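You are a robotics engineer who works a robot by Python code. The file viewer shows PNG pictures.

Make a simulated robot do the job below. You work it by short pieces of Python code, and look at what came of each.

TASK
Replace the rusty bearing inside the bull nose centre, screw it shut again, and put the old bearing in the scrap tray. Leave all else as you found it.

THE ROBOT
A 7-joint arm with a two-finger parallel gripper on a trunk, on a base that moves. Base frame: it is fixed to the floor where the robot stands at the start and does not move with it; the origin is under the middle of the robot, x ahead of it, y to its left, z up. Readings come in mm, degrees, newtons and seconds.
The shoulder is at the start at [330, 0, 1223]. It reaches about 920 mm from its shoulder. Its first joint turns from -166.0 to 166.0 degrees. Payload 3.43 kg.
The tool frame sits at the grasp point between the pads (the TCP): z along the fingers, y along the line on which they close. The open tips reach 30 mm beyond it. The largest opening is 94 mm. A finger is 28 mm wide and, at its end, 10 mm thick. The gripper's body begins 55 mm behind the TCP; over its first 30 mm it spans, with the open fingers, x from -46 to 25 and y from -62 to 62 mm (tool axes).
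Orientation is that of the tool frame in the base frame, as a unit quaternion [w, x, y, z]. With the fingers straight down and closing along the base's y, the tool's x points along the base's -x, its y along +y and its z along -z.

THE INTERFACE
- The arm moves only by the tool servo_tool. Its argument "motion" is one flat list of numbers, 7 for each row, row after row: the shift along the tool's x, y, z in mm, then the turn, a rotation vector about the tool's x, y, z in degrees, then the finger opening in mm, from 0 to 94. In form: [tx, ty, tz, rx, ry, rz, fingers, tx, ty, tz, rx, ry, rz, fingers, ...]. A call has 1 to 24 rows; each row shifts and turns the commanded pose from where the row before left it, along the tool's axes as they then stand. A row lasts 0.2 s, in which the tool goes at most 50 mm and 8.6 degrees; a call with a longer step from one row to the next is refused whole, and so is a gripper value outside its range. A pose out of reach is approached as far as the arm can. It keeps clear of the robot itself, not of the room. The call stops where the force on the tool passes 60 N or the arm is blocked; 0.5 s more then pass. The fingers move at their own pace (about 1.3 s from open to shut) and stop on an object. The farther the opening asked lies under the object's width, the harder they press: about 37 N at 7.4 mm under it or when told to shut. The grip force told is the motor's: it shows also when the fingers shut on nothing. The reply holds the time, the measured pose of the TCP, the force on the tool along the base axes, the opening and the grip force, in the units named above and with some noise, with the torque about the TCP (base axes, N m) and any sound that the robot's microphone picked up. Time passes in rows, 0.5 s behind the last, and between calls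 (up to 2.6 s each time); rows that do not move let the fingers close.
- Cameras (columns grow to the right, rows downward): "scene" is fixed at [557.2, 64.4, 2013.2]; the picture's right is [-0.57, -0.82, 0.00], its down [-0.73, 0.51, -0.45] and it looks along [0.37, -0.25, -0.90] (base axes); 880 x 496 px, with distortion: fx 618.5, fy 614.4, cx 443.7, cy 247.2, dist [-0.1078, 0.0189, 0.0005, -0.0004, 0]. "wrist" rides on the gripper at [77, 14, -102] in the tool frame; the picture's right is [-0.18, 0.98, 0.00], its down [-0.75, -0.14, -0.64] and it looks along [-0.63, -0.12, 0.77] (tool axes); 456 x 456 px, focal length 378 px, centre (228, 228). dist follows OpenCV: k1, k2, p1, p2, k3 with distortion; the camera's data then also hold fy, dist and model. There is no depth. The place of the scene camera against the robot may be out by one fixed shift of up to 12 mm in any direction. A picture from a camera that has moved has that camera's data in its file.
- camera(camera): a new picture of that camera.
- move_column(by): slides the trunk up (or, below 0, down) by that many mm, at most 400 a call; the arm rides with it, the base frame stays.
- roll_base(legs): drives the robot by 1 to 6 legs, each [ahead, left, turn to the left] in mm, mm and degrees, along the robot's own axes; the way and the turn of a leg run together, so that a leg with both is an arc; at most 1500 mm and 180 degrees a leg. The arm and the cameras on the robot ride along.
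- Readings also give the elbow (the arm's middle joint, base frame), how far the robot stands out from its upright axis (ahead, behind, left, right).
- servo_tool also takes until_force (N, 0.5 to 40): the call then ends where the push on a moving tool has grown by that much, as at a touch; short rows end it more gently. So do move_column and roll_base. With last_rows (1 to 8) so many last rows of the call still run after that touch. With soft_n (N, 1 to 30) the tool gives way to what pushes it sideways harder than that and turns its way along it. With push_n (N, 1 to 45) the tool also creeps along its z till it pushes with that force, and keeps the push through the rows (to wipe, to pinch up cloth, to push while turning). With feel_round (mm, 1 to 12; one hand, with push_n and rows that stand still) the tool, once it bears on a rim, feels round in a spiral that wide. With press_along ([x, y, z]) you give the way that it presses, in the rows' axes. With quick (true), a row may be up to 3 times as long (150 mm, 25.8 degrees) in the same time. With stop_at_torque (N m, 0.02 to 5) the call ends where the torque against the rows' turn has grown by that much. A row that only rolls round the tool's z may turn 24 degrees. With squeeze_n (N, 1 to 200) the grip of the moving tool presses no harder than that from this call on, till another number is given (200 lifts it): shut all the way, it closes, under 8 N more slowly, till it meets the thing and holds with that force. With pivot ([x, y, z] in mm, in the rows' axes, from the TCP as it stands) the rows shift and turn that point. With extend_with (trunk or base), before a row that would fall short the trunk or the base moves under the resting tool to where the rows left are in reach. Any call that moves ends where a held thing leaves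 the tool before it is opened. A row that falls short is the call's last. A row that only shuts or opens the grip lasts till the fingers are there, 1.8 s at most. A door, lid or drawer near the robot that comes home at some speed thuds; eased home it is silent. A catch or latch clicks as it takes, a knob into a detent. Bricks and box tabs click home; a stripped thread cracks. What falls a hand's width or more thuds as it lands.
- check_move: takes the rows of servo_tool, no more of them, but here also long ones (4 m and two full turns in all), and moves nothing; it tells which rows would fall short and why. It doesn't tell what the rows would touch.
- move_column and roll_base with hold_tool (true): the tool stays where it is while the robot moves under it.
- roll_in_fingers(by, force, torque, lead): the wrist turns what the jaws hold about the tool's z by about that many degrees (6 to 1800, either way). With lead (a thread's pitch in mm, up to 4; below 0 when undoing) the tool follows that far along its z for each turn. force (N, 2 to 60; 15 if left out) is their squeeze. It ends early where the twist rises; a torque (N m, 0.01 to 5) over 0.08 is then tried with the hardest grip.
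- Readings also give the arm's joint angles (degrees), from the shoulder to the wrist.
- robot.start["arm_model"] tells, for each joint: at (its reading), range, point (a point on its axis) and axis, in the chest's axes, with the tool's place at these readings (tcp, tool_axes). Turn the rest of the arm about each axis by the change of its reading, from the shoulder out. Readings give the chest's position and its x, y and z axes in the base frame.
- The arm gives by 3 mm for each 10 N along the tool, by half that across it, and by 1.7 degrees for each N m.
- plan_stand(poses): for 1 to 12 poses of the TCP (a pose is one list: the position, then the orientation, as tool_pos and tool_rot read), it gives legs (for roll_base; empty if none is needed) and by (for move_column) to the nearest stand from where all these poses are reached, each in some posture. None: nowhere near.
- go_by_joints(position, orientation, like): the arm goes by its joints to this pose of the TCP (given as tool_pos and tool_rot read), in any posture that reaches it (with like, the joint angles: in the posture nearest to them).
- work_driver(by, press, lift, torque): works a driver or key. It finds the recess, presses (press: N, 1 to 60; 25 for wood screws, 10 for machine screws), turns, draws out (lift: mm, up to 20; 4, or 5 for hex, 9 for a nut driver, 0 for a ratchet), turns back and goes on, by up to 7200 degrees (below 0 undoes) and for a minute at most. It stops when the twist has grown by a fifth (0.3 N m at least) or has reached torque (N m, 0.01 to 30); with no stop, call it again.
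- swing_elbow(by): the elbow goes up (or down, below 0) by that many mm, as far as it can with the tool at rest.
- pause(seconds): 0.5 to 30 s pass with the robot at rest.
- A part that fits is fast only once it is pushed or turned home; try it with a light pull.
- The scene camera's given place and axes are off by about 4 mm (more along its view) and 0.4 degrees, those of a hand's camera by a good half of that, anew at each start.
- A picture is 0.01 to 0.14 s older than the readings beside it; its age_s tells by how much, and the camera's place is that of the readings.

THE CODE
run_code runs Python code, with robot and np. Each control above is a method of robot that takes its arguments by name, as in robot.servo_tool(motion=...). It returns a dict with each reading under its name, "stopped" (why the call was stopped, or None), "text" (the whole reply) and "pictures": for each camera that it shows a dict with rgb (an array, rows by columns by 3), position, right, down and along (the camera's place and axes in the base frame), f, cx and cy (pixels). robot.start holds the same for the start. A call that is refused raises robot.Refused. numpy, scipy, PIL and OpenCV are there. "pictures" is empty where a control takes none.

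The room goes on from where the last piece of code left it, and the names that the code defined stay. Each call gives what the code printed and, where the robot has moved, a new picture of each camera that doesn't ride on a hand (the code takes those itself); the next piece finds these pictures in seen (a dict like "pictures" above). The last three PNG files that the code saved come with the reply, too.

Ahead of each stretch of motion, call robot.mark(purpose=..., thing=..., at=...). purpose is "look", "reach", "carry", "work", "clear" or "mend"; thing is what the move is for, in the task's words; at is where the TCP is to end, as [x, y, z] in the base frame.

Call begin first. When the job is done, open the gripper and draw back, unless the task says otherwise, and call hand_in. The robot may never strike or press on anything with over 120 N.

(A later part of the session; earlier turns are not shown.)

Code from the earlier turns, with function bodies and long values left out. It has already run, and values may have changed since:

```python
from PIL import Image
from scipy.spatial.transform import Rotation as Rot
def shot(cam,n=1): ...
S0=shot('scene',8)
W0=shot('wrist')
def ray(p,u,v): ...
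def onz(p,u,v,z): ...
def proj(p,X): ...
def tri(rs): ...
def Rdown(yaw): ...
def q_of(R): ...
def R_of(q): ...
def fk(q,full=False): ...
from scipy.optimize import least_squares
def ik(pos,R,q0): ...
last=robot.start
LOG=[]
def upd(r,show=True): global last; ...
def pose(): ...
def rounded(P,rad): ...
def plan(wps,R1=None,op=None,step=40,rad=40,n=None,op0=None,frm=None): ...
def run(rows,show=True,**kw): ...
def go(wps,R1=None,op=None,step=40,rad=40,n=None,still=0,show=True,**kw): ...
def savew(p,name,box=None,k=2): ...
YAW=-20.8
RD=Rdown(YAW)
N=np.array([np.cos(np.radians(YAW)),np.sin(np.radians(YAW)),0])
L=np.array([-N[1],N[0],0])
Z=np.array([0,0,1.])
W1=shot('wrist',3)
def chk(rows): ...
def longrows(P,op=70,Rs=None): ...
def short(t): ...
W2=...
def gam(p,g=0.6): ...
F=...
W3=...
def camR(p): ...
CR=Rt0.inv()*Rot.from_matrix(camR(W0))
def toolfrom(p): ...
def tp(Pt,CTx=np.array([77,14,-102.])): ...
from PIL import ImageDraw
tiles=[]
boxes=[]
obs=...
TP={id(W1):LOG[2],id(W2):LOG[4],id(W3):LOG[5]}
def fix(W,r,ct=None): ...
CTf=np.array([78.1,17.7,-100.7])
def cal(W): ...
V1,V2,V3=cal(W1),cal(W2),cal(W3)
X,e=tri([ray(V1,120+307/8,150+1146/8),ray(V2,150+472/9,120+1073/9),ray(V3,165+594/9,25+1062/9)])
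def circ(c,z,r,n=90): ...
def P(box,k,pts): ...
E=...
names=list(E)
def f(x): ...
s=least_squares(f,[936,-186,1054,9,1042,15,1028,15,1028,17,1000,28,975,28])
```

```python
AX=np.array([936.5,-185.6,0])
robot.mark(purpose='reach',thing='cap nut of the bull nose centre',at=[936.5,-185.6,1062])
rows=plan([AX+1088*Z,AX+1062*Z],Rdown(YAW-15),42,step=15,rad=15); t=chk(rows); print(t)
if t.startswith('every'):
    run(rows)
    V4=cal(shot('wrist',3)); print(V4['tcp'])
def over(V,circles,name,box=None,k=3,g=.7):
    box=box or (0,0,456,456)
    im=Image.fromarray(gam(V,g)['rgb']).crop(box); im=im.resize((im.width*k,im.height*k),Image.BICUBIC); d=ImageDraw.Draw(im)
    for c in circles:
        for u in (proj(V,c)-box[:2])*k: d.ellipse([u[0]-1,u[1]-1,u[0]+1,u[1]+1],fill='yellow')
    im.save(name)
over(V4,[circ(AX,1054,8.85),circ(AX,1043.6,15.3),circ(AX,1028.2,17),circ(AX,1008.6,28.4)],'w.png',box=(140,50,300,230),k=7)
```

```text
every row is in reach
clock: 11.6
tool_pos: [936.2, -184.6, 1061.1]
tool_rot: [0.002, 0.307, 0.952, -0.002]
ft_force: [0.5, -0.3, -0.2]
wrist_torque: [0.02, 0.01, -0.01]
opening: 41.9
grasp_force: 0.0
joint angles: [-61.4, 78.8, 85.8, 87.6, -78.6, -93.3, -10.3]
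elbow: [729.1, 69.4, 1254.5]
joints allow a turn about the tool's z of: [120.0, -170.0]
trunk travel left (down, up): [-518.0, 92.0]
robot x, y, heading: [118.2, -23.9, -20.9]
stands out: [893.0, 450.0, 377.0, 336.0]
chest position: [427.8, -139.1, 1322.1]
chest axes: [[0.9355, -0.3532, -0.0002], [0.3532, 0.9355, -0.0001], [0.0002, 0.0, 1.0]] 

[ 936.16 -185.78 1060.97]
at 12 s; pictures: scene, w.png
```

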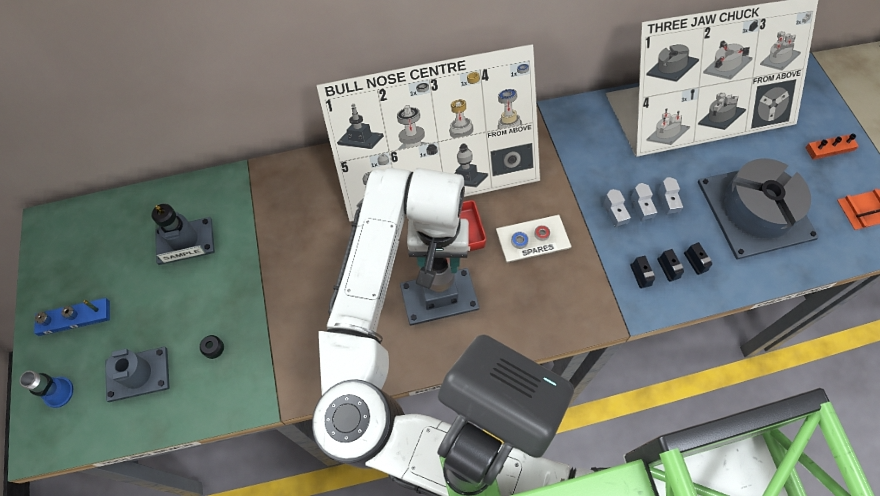

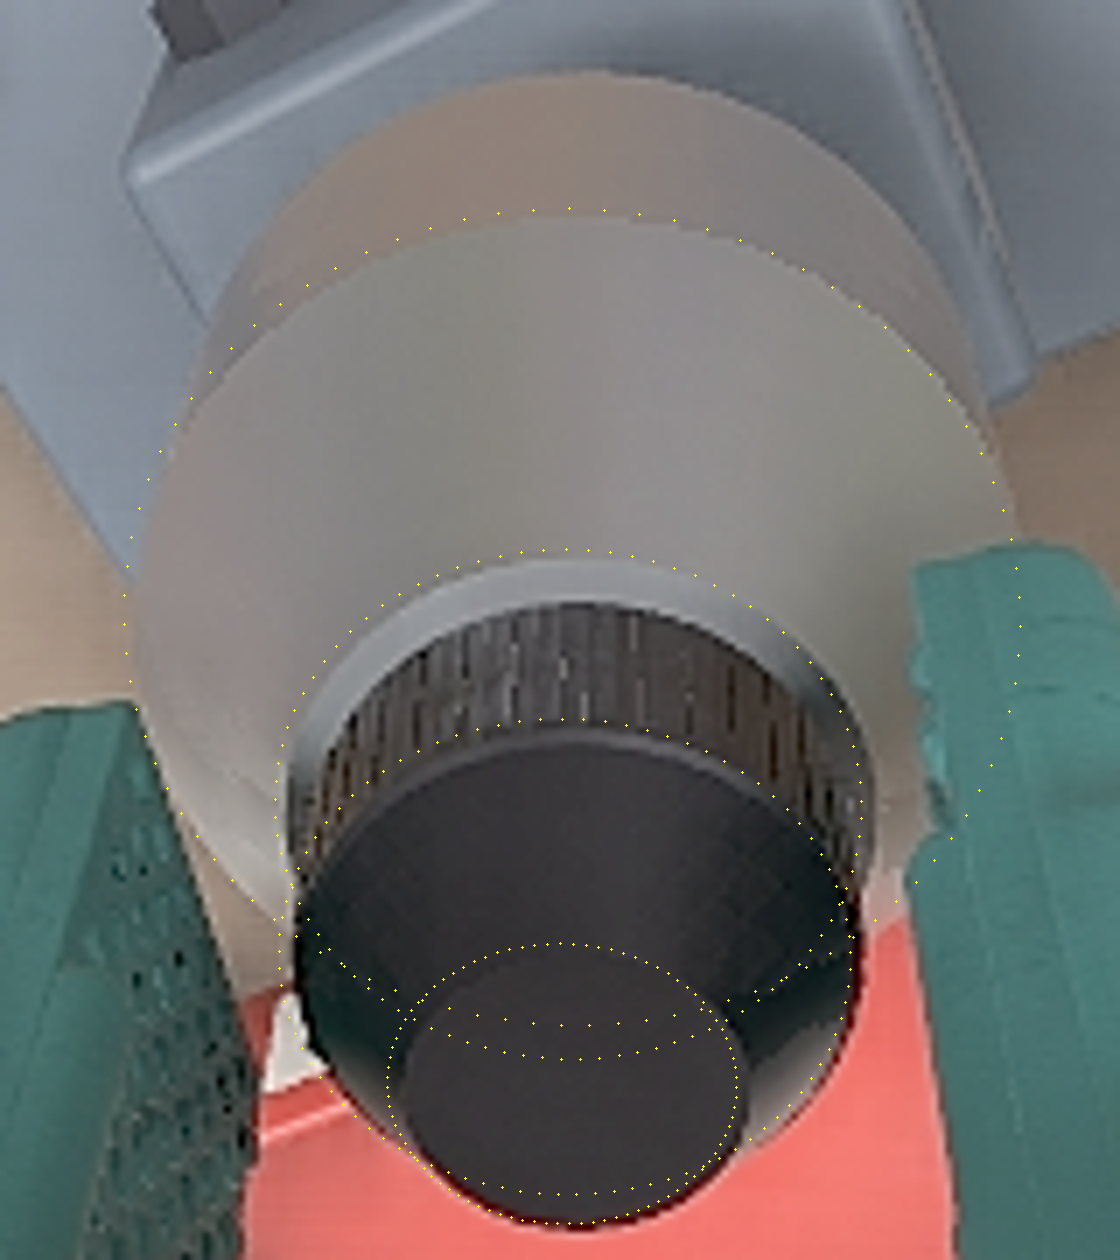

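```python
robot.mark(purpose='work',thing='cap nut of the bull nose centre',at=[937,-185,1063])
p,R=pose()
go([p+[1.0,0.4,0.3]],Rdown(YAW-15),36,n=1,show=False)
r=upd(robot.roll_in_fingers(by=-360,force=25,torque=1.5,lead=-1.5))
V5=cal(shot('wrist',3)); print(V5['tcp'])
AX=np.array([937.1,-185.4,0])
over(V5,[circ(AX,1054,8.85),circ(AX,1043.6,15.3),circ(AX,1028.2,17),circ(AX,1008.6,28.4)],'w.png',box=(140,50,300,230),k=7)
```

```text
clock: 35.5
tool_pos: [938.8, -185.4, 1062.7]
tool_rot: [-0.001, 0.303, 0.953, 0.006]
ft_force: [0.0, 0.3, -0.3]
mean force: [-0.81, -0.27, -0.24]
wrist_torque: [0.01, 0.0, 0.0]
opening: 45.9
grasp_force: 0.1
joint angles: [-59.7, 69.8, 74.6, 87.6, -68.0, -103.9, -7.8]
elbow: [720.7, 52.3, 1203.7]
trunk travel left (down, up): [-518.0, 92.0]
robot x, y, heading: [118.2, -23.9, -20.9]
stands out: [898.0, 450.0, 365.0, 336.0]
chest position: [426.7, -138.1, 1324.4]
chest axes: [[0.9355, -0.3532, -0.0002], [0.3532, 0.9355, -0.0001], [0.0002, 0.0, 1.0]]
fingers rolled: -360.0
strokes: 4 

[ 937.88 -186.9  1062.9 ]
at 36 s; pictures: scene, w.png
```

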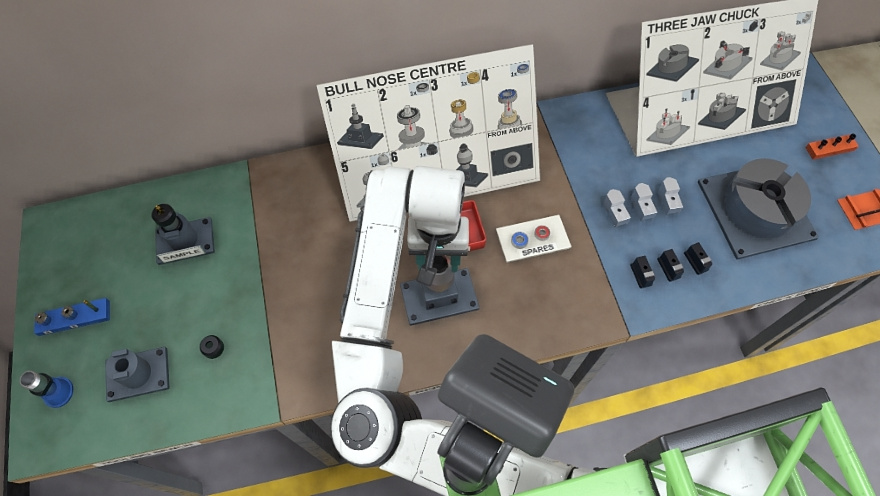

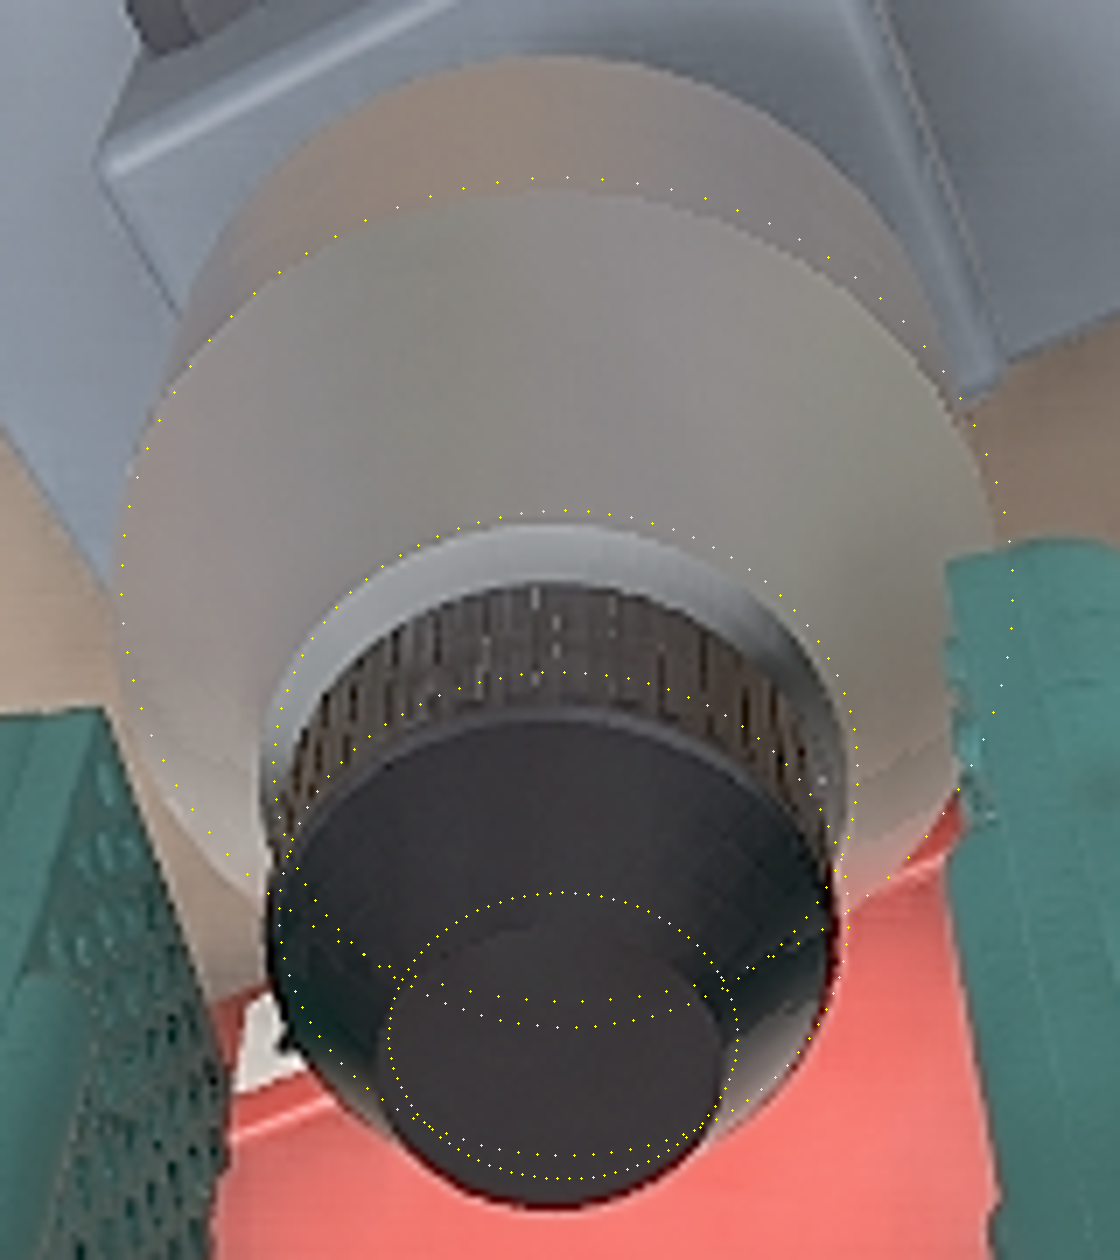

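```python
def intool(u,v,z):
    d=CR.apply([(u-228)/377.7,(v-228)/377.7,1]); return CTf+d*(z-CTf[2])/d[2]
c=intool(140+551/7,50+1058/7,1062.9-1055.5); print(c, intool(140+576/7,50+1088/7,1061-1054))
p,R=pose()
tgt=p+R.apply([c[0],c[1],c[2]])+c[2]*Z
print(tgt-p)
go([tgt],Rdown(YAW-15),38,n=1,show=False)
r=upd(robot.roll_in_fingers(by=-1800,force=20,torque=1.5,lead=-1.5))
V6=cal(shot('wrist',3)); print(V6['tcp'])
over(V6,[circ(AX,1028.2,17),circ(AX,1008.6,28.4)],'w.png',box=(140,50,300,230),k=7)
```

```text
[1.62 0.12 7.4 ] [-0.16  1.05  7.  ]
[-1.24  1.12  0.01]
clock: 90.0
tool_pos: [935.8, -185.1, 1072.6]
tool_rot: [-0.005, 0.842, -0.539, -0.009]
ft_force: [0.7, -0.2, -1.6]
wrist_torque: [0.01, 0.01, -0.03]
opening: 29.7
grasp_force: 18.5
joint angles: [-57.5, 64.3, 65.2, 88.4, -61.2, -112.4, -155.1]
elbow: [718.7, 40.3, 1174.5]
trunk travel left (down, up): [-517.0, 93.0]
robot x, y, heading: [118.2, -23.9, -20.9]
stands out: [897.0, 450.0, 350.0, 336.0]
chest position: [427.9, -138.1, 1321.8]
chest axes: [[0.9355, -0.3532, -0.0002], [0.3532, 0.9355, -0.0001], [0.0003, 0.0, 1.0]]
fingers rolled: -1230.0
strokes: 8
stopped: it has come off its thread and is still held 

[ 935.03 -185.7  1073.18]
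at 90 s; pictures: scene, w.png
```

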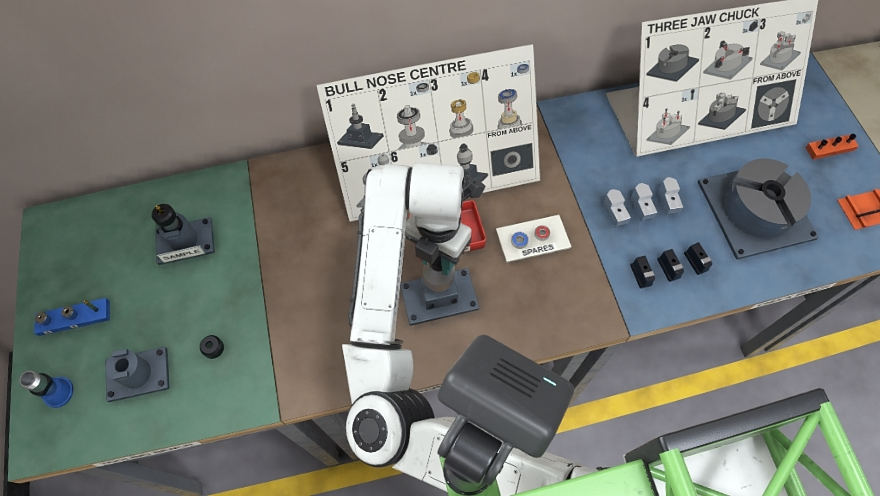

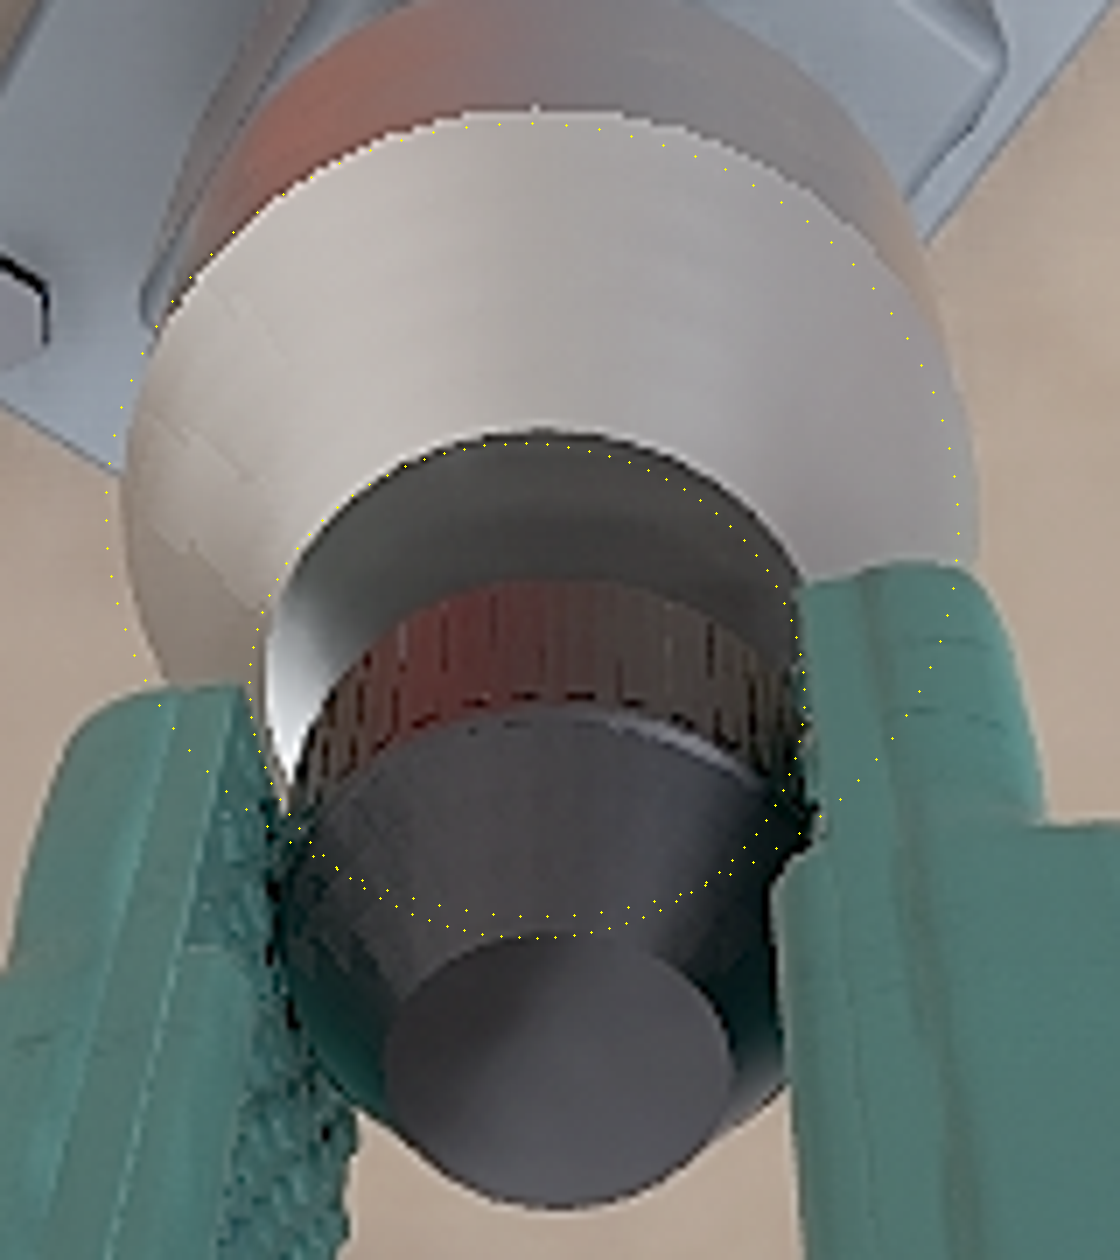

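```python
def yaw_of(R):
    x=R.apply([-1,0,0]); return np.degrees(np.arctan2(x[1],x[0]))
def plan2(wps,R1,op,step=40,rad=40,rot=(0,1),v0=8,v1=8,acc=12,rmax=8.2,opf=None):
    # speed-profiled path; the turn runs over the share rot of the way
    p0,R0=pose()
    C=rounded([p0]+list(wps),rad); s=np.r_[0,np.cumsum(np.linalg.norm(np.diff(C,axis=0),axis=1))]; S=s[-1]
    rv=(R0.inv()*R1).as_rotvec(); ang=np.degrees(np.linalg.norm(rv))
    g=np.linspace(0,S,2000); a,b=rot[0]*S,rot[1]*S
    v=np.minimum(step,np.minimum(np.sqrt(v0**2+2*acc*g),np.sqrt(v1**2+2*acc*(S-g))))
    if ang>1e-3: v=np.where((g>=a)&(g<=b),np.minimum(v,rmax*(b-a)/ang),v)
    t=np.r_[0,np.cumsum(np.diff(g)/v[1:])]; n=int(np.ceil(t[-1]))
    rows=[];pp,Rp=p0,R0
    for k in range(1,n+1):
        d=np.interp(k*t[-1]/n,t,g); p=np.array([np.interp(d,s,C[:,i]) for i in range(3)])
        R=R0*Rot.from_rotvec(rv*np.clip((d-a)/(b-a),0,1))
        rows.append(list(Rp.inv().apply(p-pp))+list(np.degrees((Rp.inv()*R).as_rotvec()))+[op if opf is None else opf(d,S)]); pp,Rp=p,R
    return rows
CAPP=AX+140*L-70*N; CONEP=AX+150*L+30*N
p,R=pose(); print(yaw_of(R),CAPP,CONEP)
rows=plan2([p+50*Z,CAPP+(p[2]+50)*Z,CAPP+924*Z],Rdown(20),0,rad=32,rot=(0.06,0.95),v0=4,acc=8)
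t=chk(rows);print(len(rows),t)
if t.startswith('every'):
    robot.mark(purpose='carry',thing='cap nut of the bull nose centre',at=list(map(float,CAPP+914*Z)))
    run(rows,squeeze_n=20)
    V7=cal(shot('wrist',2)); print(V7['tcp']); savew(gam(V7,.8),'w.png')
```

```text
114.74917336897627 [921.38 -29.67   0.  ] [1018.41  -55.83    0.  ]
16 every row is in reach
clock: 93.6
tool_pos: [923.8, -30.2, 924.9]
tool_rot: [0.002, -0.175, 0.985, -0.001]
ft_force: [-0.3, 0.1, -2.0]
wrist_torque: [-0.01, -0.04, 0.0]
opening: 29.7
grasp_force: 18.9
joint angles: [-78.6, 68.8, 94.3, 81.1, -69.5, -82.5, -45.5]
elbow: [641.6, 131.3, 1183.2]
joints allow a turn about the tool's z of: [220.0, -150.0]
trunk travel left (down, up): [-517.0, 93.0]
robot x, y, heading: [118.2, -23.9, -20.9]
stands out: [807.0, 450.0, 420.0, 336.0]
chest position: [427.8, -138.1, 1321.6]
chest axes: [[0.9355, -0.3532, -0.0002], [0.3532, 0.9355, -0.0001], [0.0002, 0.0001, 1.0]] 

[924.07 -31.59 924.3 ]
at 94 s; pictures: scene, w.png
```

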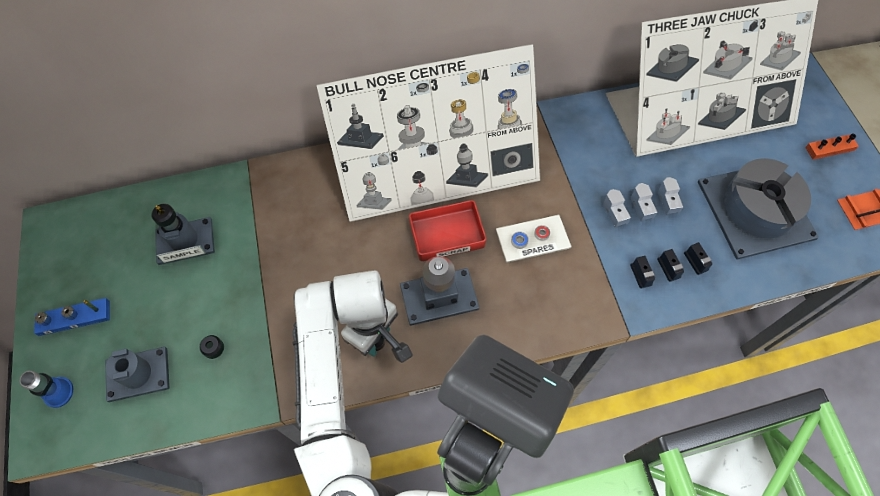

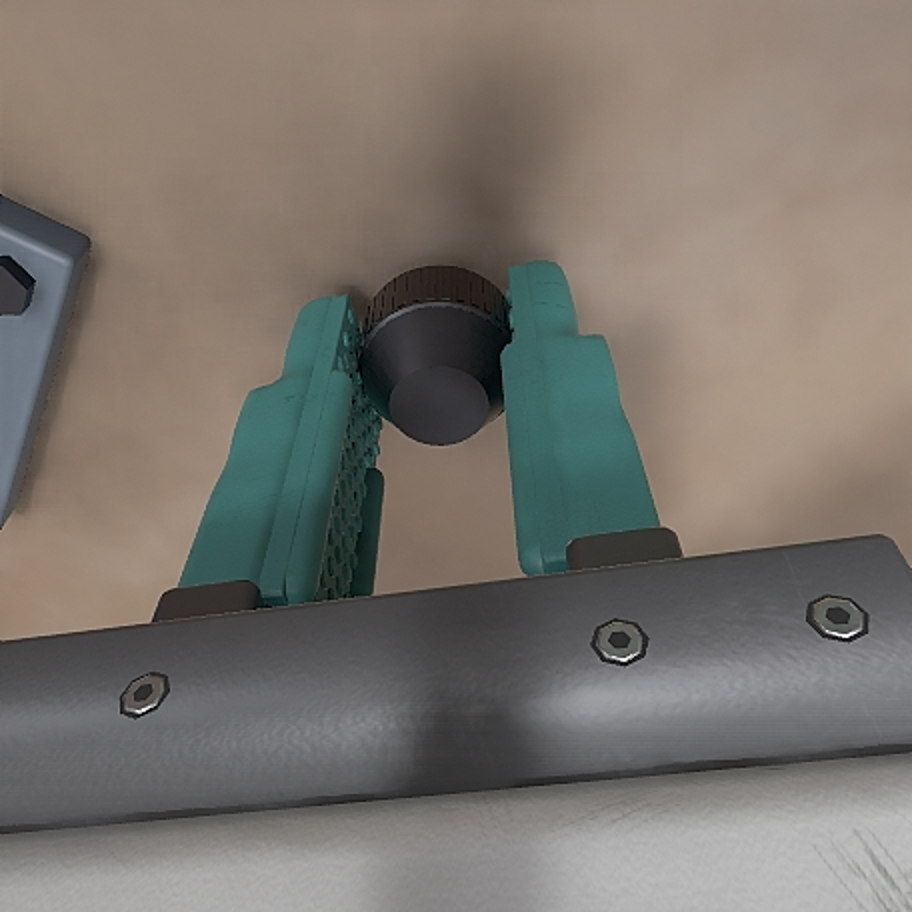

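```python
S1=shot('scene',4); savew(S1,'b.png',box=(395,245,490,330),k=10)
r=run([[0,0,2,0,0,0,0]]*10,until_force=3)
V8=cal(shot('wrist',2)); print(V8['tcp']); savew(gam(V8,.7),'w.png',box=(140,90,300,250),k=6)
```

```text
clock: 96.0
tool_pos: [922.7, -31.4, 913.3]
tool_rot: [0.002, -0.177, 0.984, 0.0]
ft_force: [-1.0, -0.4, -1.0]
wrist_torque: [-0.02, -0.02, 0.01]
opening: 29.7
grasp_force: 18.2
joint angles: [-78.7, 67.5, 94.8, 80.2, -68.4, -81.7, -45.0]
elbow: [636.8, 132.0, 1178.2]
joints allow a turn about the tool's z of: [220.0, -160.0]
trunk travel left (down, up): [-517.0, 93.0]
robot x, y, heading: [118.2, -23.9, -20.9]
stands out: [806.0, 450.0, 418.0, 336.0]
chest position: [427.9, -138.1, 1321.6]
chest axes: [[0.9355, -0.3532, -0.0002], [0.3532, 0.9355, -0.0002], [0.0003, 0.0001, 1.0]]
stopped in row 9: the force on the tool changed by as much as was asked; the commanded pose now lies on the row's line, as far along as the tool got 

[922.07 -31.46 911.43]
at 96 s; pictures: scene, b.png, w.png
```

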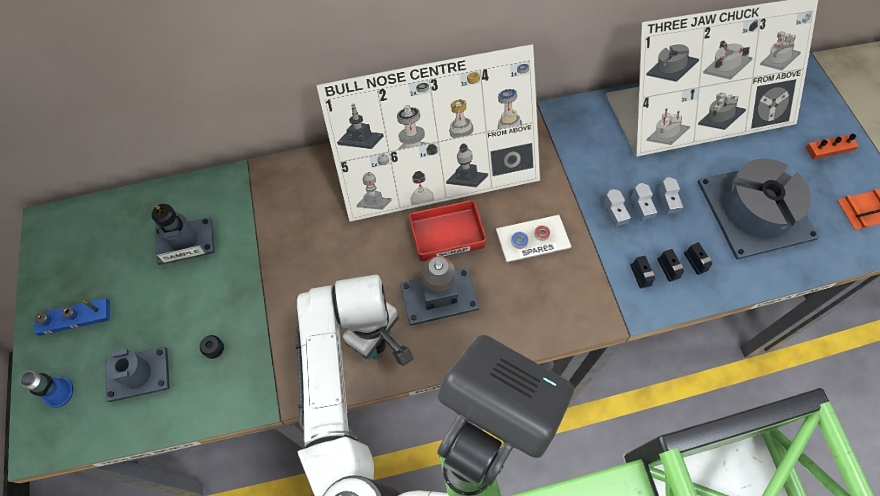

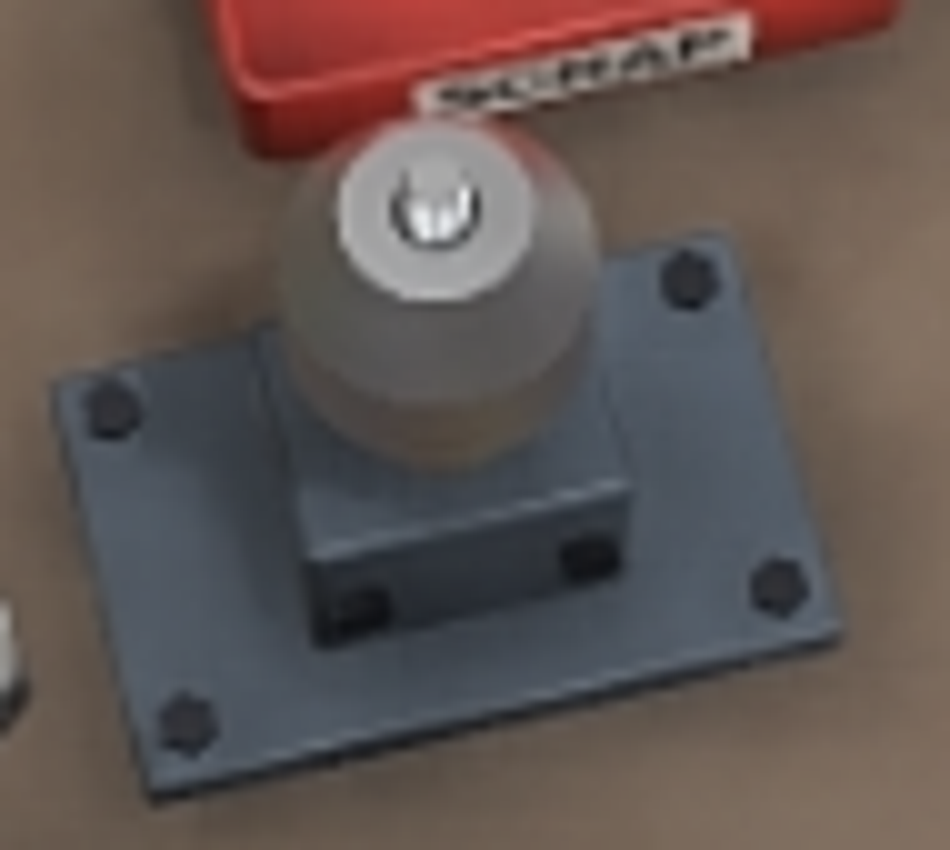

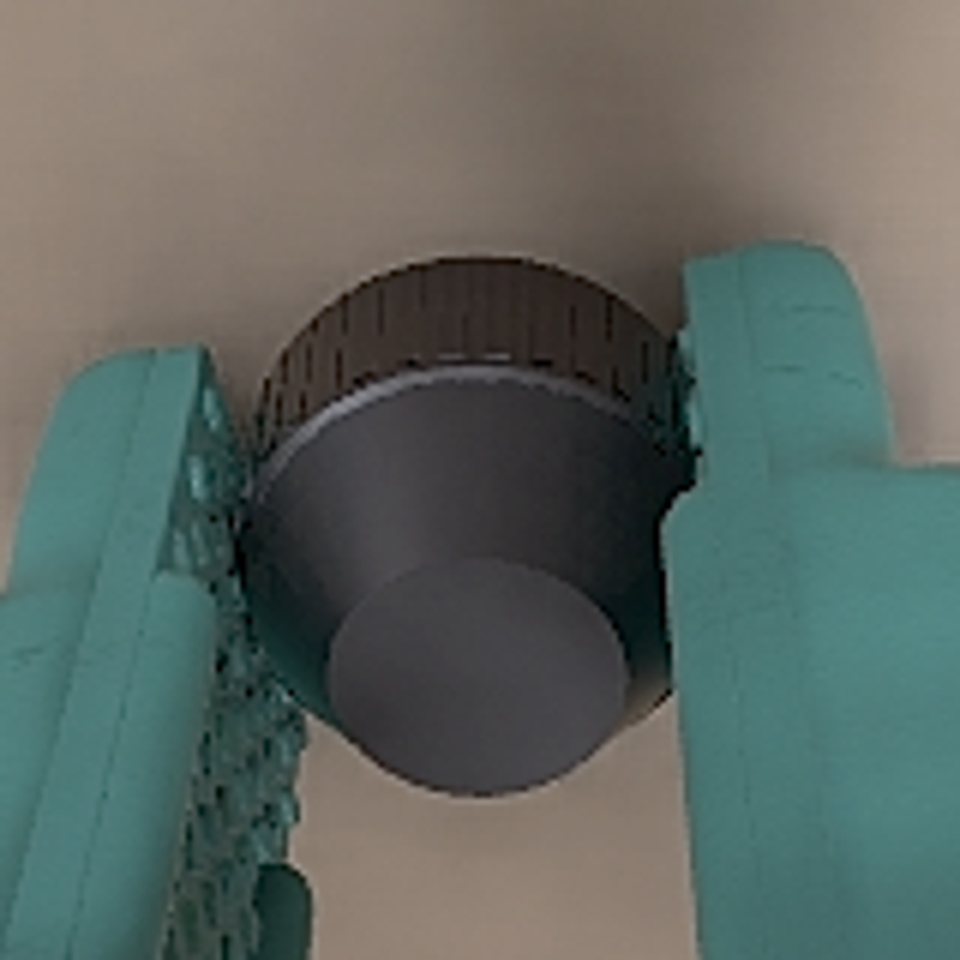

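```python
def pose():
    pc,Rc=toolfrom(robot.camera(camera='wrist')['pictures']['wrist'])
    Rr=R_of(last['tool_rot'])
    return (pc+np.array(last['tool_pos']))/2, Rr*Rot.from_rotvec((Rr.inv()*Rc).as_rotvec()/2)
p,R=pose(); CAPSET=p.copy(); CAPSETR=R
robot.mark(purpose='clear',thing='cap nut of the bull nose centre',at=list(map(float,p)))
run([[0,0,0,0,0,0,44]],show=False)
V9=cal(shot('wrist',2))
p,R=pose()
rows=plan2([p*[1,1,0]+1092*Z,AX+1092*Z,AX+1062*Z],RD,76,rad=30,rot=(0.1,0.85))
t=chk(rows);print(len(rows),t)
if t.startswith('every'):
    robot.mark(purpose='reach',thing='cone of the bull nose centre',at=list(map(float,AX+1017*Z)))
    run(rows)
    V10=cal(shot('wrist',2)); print(V10['tcp'])
    over(V10,[circ(AX,1028.2,17),circ(AX,1008.6,28.4)],'w.png',box=(140,50,300,230),k=7)
```

```text
11 every row is in reach
clock: 99.8
tool_pos: [938.2, -186.4, 1064.4]
tool_rot: [-0.001, 0.18, 0.984, -0.001]
ft_force: [0.5, 0.6, -0.3]
wrist_torque: [-0.03, 0.0, 0.03]
opening: 75.6
grasp_force: 0.1
joint angles: [-61.1, 79.5, 86.0, 87.1, -79.3, -93.5, -25.2]
elbow: [728.3, 71.5, 1254.2]
joints allow a turn about the tool's z of: [110.0, -150.0]
trunk travel left (down, up): [-517.0, 93.0]
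robot x, y, heading: [118.2, -23.9, -20.9]
stands out: [895.0, 450.0, 377.0, 336.0]
chest position: [427.8, -138.2, 1321.7]
chest axes: [[0.9355, -0.3533, -0.0002], [0.3533, 0.9355, -0.0001], [0.0002, 0.0, 1.0]] 

[ 936.9  -185.83 1064.56]
at 100 s; pictures: scene, w.png
```

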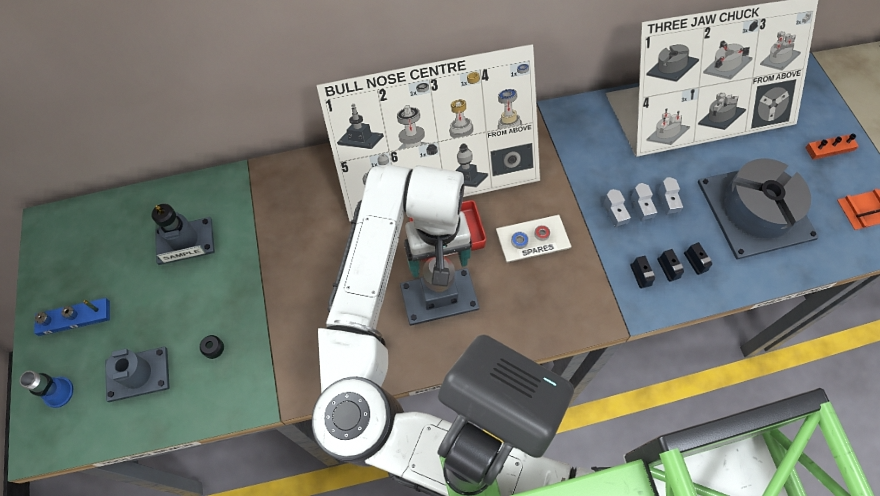

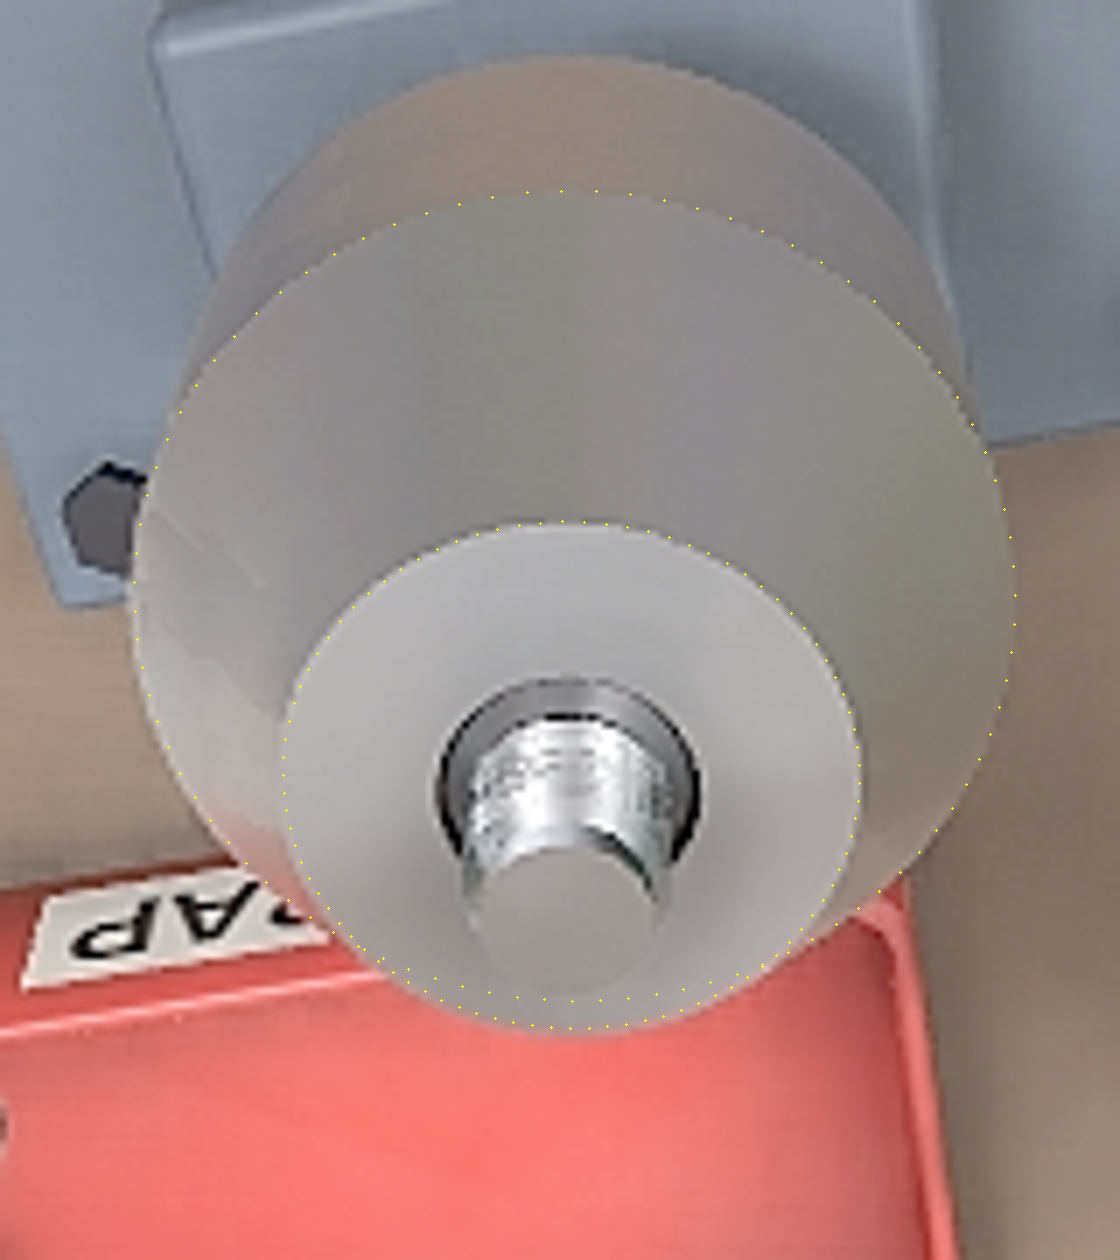

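```python
rows=plan2([AX+1016*Z],RD,66,step=25,v0=10,v1=6)
run(rows+[[0,0,0,0,0,0,0]],squeeze_n=200)
V11=cal(shot('wrist',2)); print(V11['tcp'])
over(V11,[circ(AX,1028.2,17),circ(AX,1008.6,28.4),circ(AX,982,28.4),circ(AX,1039,5.2)],'w.png',box=(110,80,330,320),k=5)
```

```text
clock: 102.0
tool_pos: [936.0, -182.8, 1014.9]
tool_rot: [0.0, 0.182, 0.983, -0.003]
ft_force: [-3.0, -3.5, 0.8]
wrist_torque: [0.02, -0.07, -0.06]
opening: 57.8
grasp_force: 36.8
joint angles: [-61.8, 74.9, 88.5, 86.1, -75.1, -90.2, -23.7]
elbow: [718.8, 72.8, 1228.1]
joints allow a turn about the tool's z of: [190.0, -160.0]
trunk travel left (down, up): [-517.0, 93.0]
robot x, y, heading: [118.2, -23.9, -20.9]
stands out: [888.0, 450.0, 374.0, 336.0]
chest position: [427.7, -138.3, 1321.8]
chest axes: [[0.9355, -0.3533, -0.0001], [0.3533, 0.9355, 0.0], [0.0001, -0.0001, 1.0]] 

[ 935.55 -184.94 1014.84]
at 102 s; pictures: scene, w.png
```

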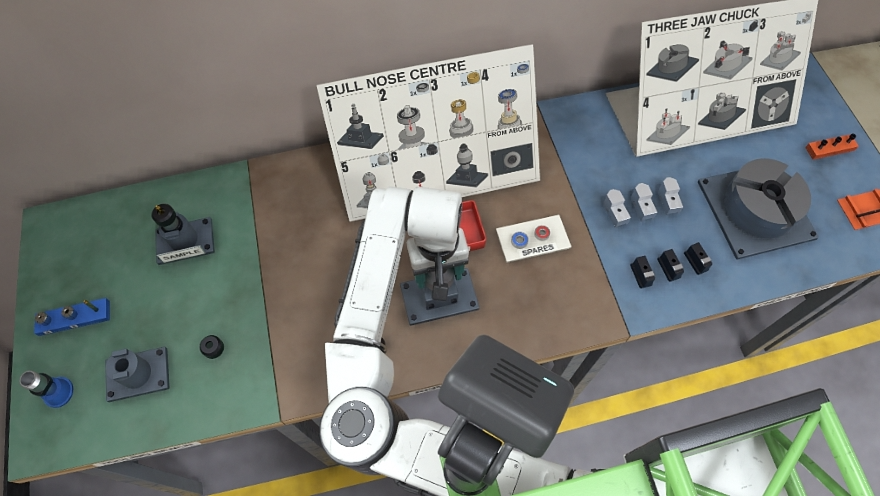

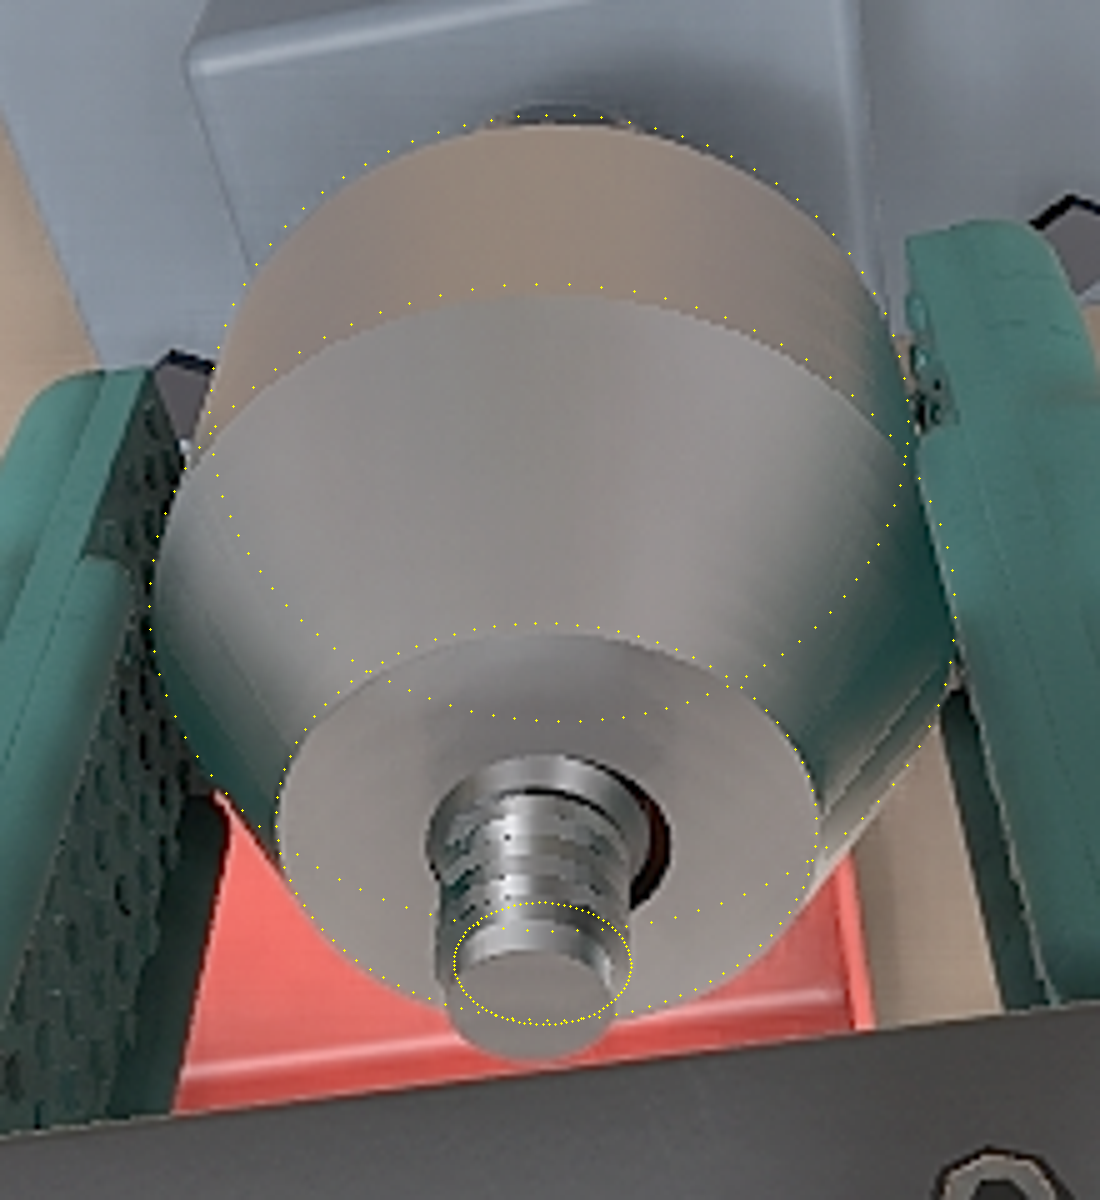

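```python
p,R=pose(); CONEGRIP=p.copy()
robot.mark(purpose='carry',thing='cone of the bull nose centre',at=list(map(float,CONEP+912*Z)))
q=p-1.1*L
rows=plan2([q+3*Z,q+70*Z],RD,0,step=14,v0=3,v1=10,acc=3,rad=1,rot=(0,0.1))
r=run(rows)
V12=cal(shot('wrist',2)); print(V12['tcp']); savew(gam(V12,.8),'w.png')
S2=shot('scene',4); savew(S2,'b.png',box=(395,235,490,330),k=10)
```

```text
clock: 103.8
tool_pos: [936.6, -182.3, 1084.5]
tool_rot: [0.002, 0.182, 0.983, 0.002]
ft_force: [0.5, 0.5, -4.5]
wrist_torque: [0.02, 0.01, 0.02]
opening: 57.8
grasp_force: 36.4
joint angles: [-61.4, 80.3, 83.9, 88.0, -79.8, -95.5, -25.3]
elbow: [727.3, 72.9, 1264.2]
joints allow a turn about the tool's z of: [60.0, -150.0]
trunk travel left (down, up): [-517.0, 93.0]
robot x, y, heading: [118.2, -23.9, -20.9]
stands out: [895.0, 450.0, 379.0, 336.0]
chest position: [426.2, -136.9, 1322.4]
chest axes: [[0.9355, -0.3532, -0.0003], [0.3532, 0.9355, -0.0001], [0.0004, 0.0, 1.0]] 

[ 935.84 -182.97 1085.13]
at 104 s; pictures: scene, w.png, b.png
```

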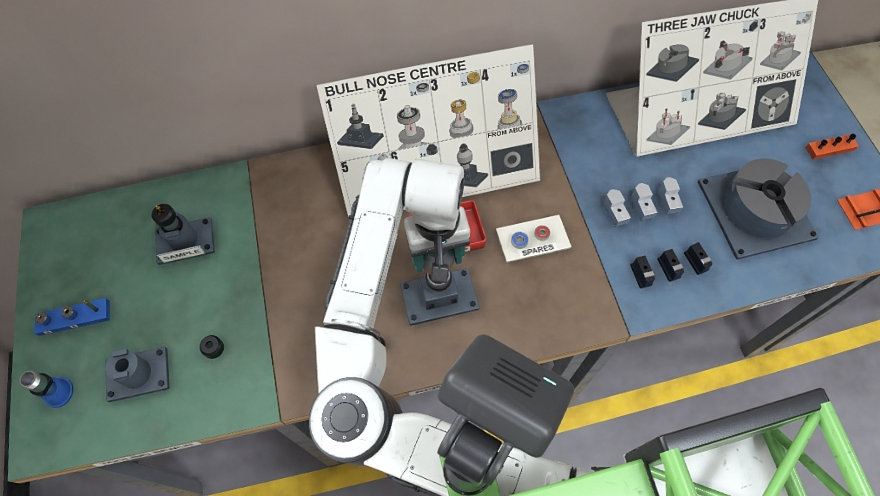

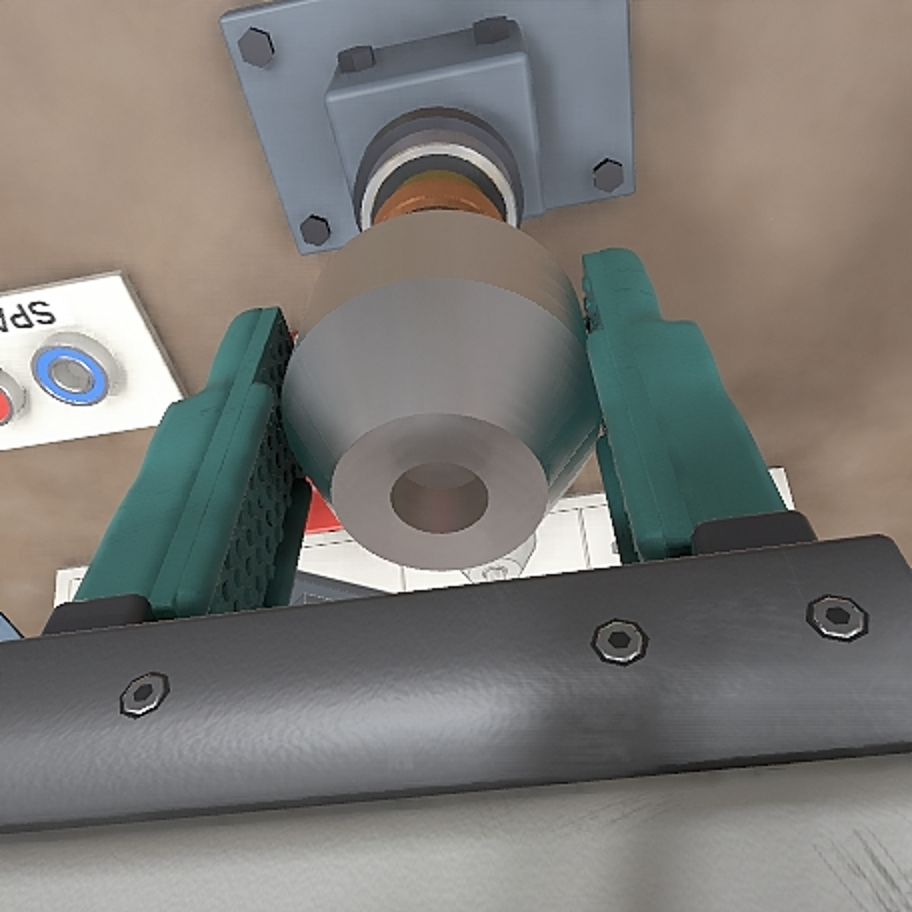

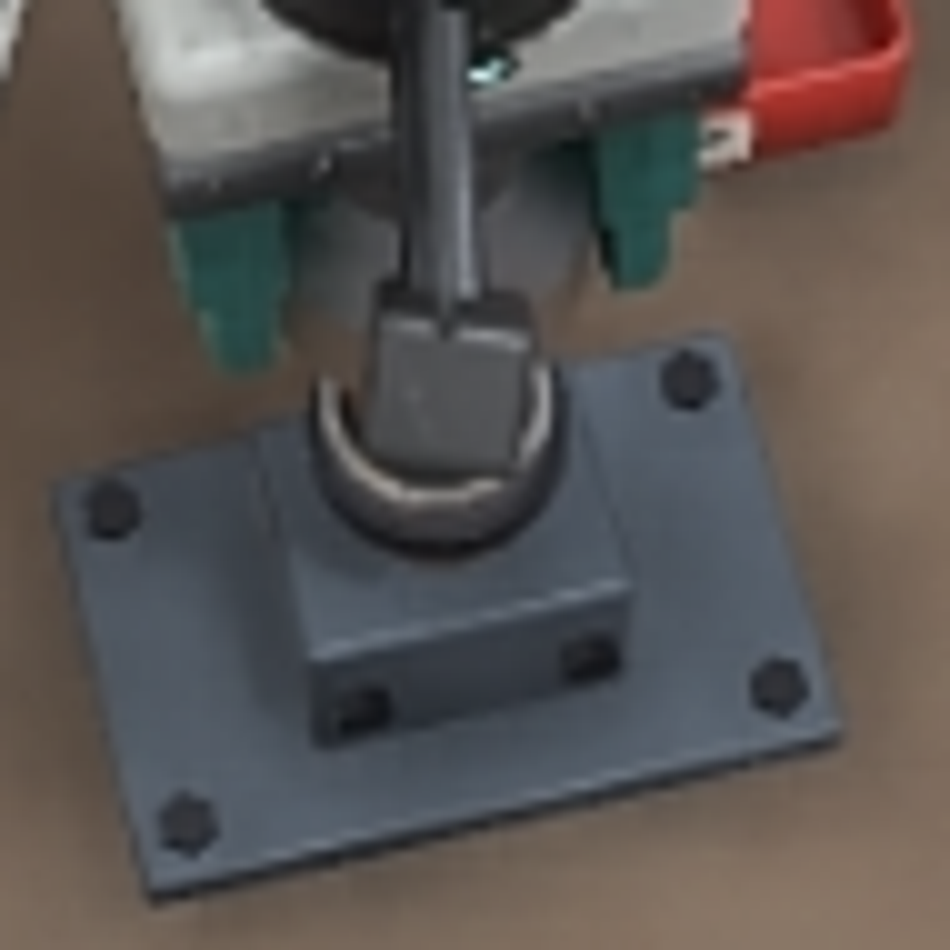

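```python
p,R=pose()
rows=plan2([p+16*Z,CONEP+(p[2]+16)*Z,CONEP+919*Z],RD,0,rad=40,v0=8,v1=6,acc=9)
t=chk(rows);print(len(rows),t)
if t.startswith('every'):
    run(rows)
    r=run([[0,0,2,0,0,0,0]]*9,until_force=5)
    V13=cal(shot('wrist',2)); print(V13['tcp']); savew(gam(V13,.8),'w.png')
    S3=shot('scene',4); savew(S3,'b.png',box=(395,215,580,330),k=7)
```

```text
12 every row is in reach
clock: 106.6
tool_pos: [1018.7, -59.3, 915.1]
tool_rot: [0.0, 0.18, 0.984, 0.0]
ft_force: [0.4, 0.4, -4.6]
wrist_torque: [0.02, -0.01, -0.01]
opening: 57.8
grasp_force: 36.8
joint angles: [-60.8, 67.7, 84.8, 54.7, -68.7, -81.4, 5.4]
elbow: [714.0, 55.3, 1185.3]
joints allow a turn about the tool's z of: [160.0, -180.0]
trunk travel left (down, up): [-517.0, 93.0]
robot x, y, heading: [118.2, -23.9, -20.9]
stands out: [902.0, 450.0, 394.0, 336.0]
chest position: [427.1, -137.0, 1320.5]
chest axes: [[0.9355, -0.3532, -0.0004], [0.3532, 0.9355, -0.0002], [0.0004, 0.0, 1.0]] 

clock: 107.9
tool_pos: [1018.1, -58.0, 914.5]
tool_rot: [0.0, 0.179, 0.984, 0.0]
ft_force: [0.1, 0.0, -5.2]
wrist_torque: [-0.02, 0.02, 0.0]
opening: 57.8
grasp_force: 36.8
joint angles: [-60.9, 67.5, 84.7, 54.7, -68.6, -81.4, 5.5]
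elbow: [715.4, 55.4, 1182.3]
joints allow a turn about the tool's z of: [160.0, -180.0]
trunk travel left (down, up): [-516.0, 94.0]
robot x, y, heading: [118.2, -23.9, -20.9]
stands out: [901.0, 450.0, 394.0, 336.0]
chest position: [427.1, -137.0, 1320.4]
chest axes: [[0.9355, -0.3532, -0.0003], [0.3532, 0.9355, -0.0002], [0.0004, 0.0, 1.0]]
stopped in row 4: the force on the tool changed by as much as was asked; the commanded pose now lies on the row's line, as far along as the tool got 

[1016.57  -57.97  914.27]
at 108 s; pictures: scene, w.png, b.png
```

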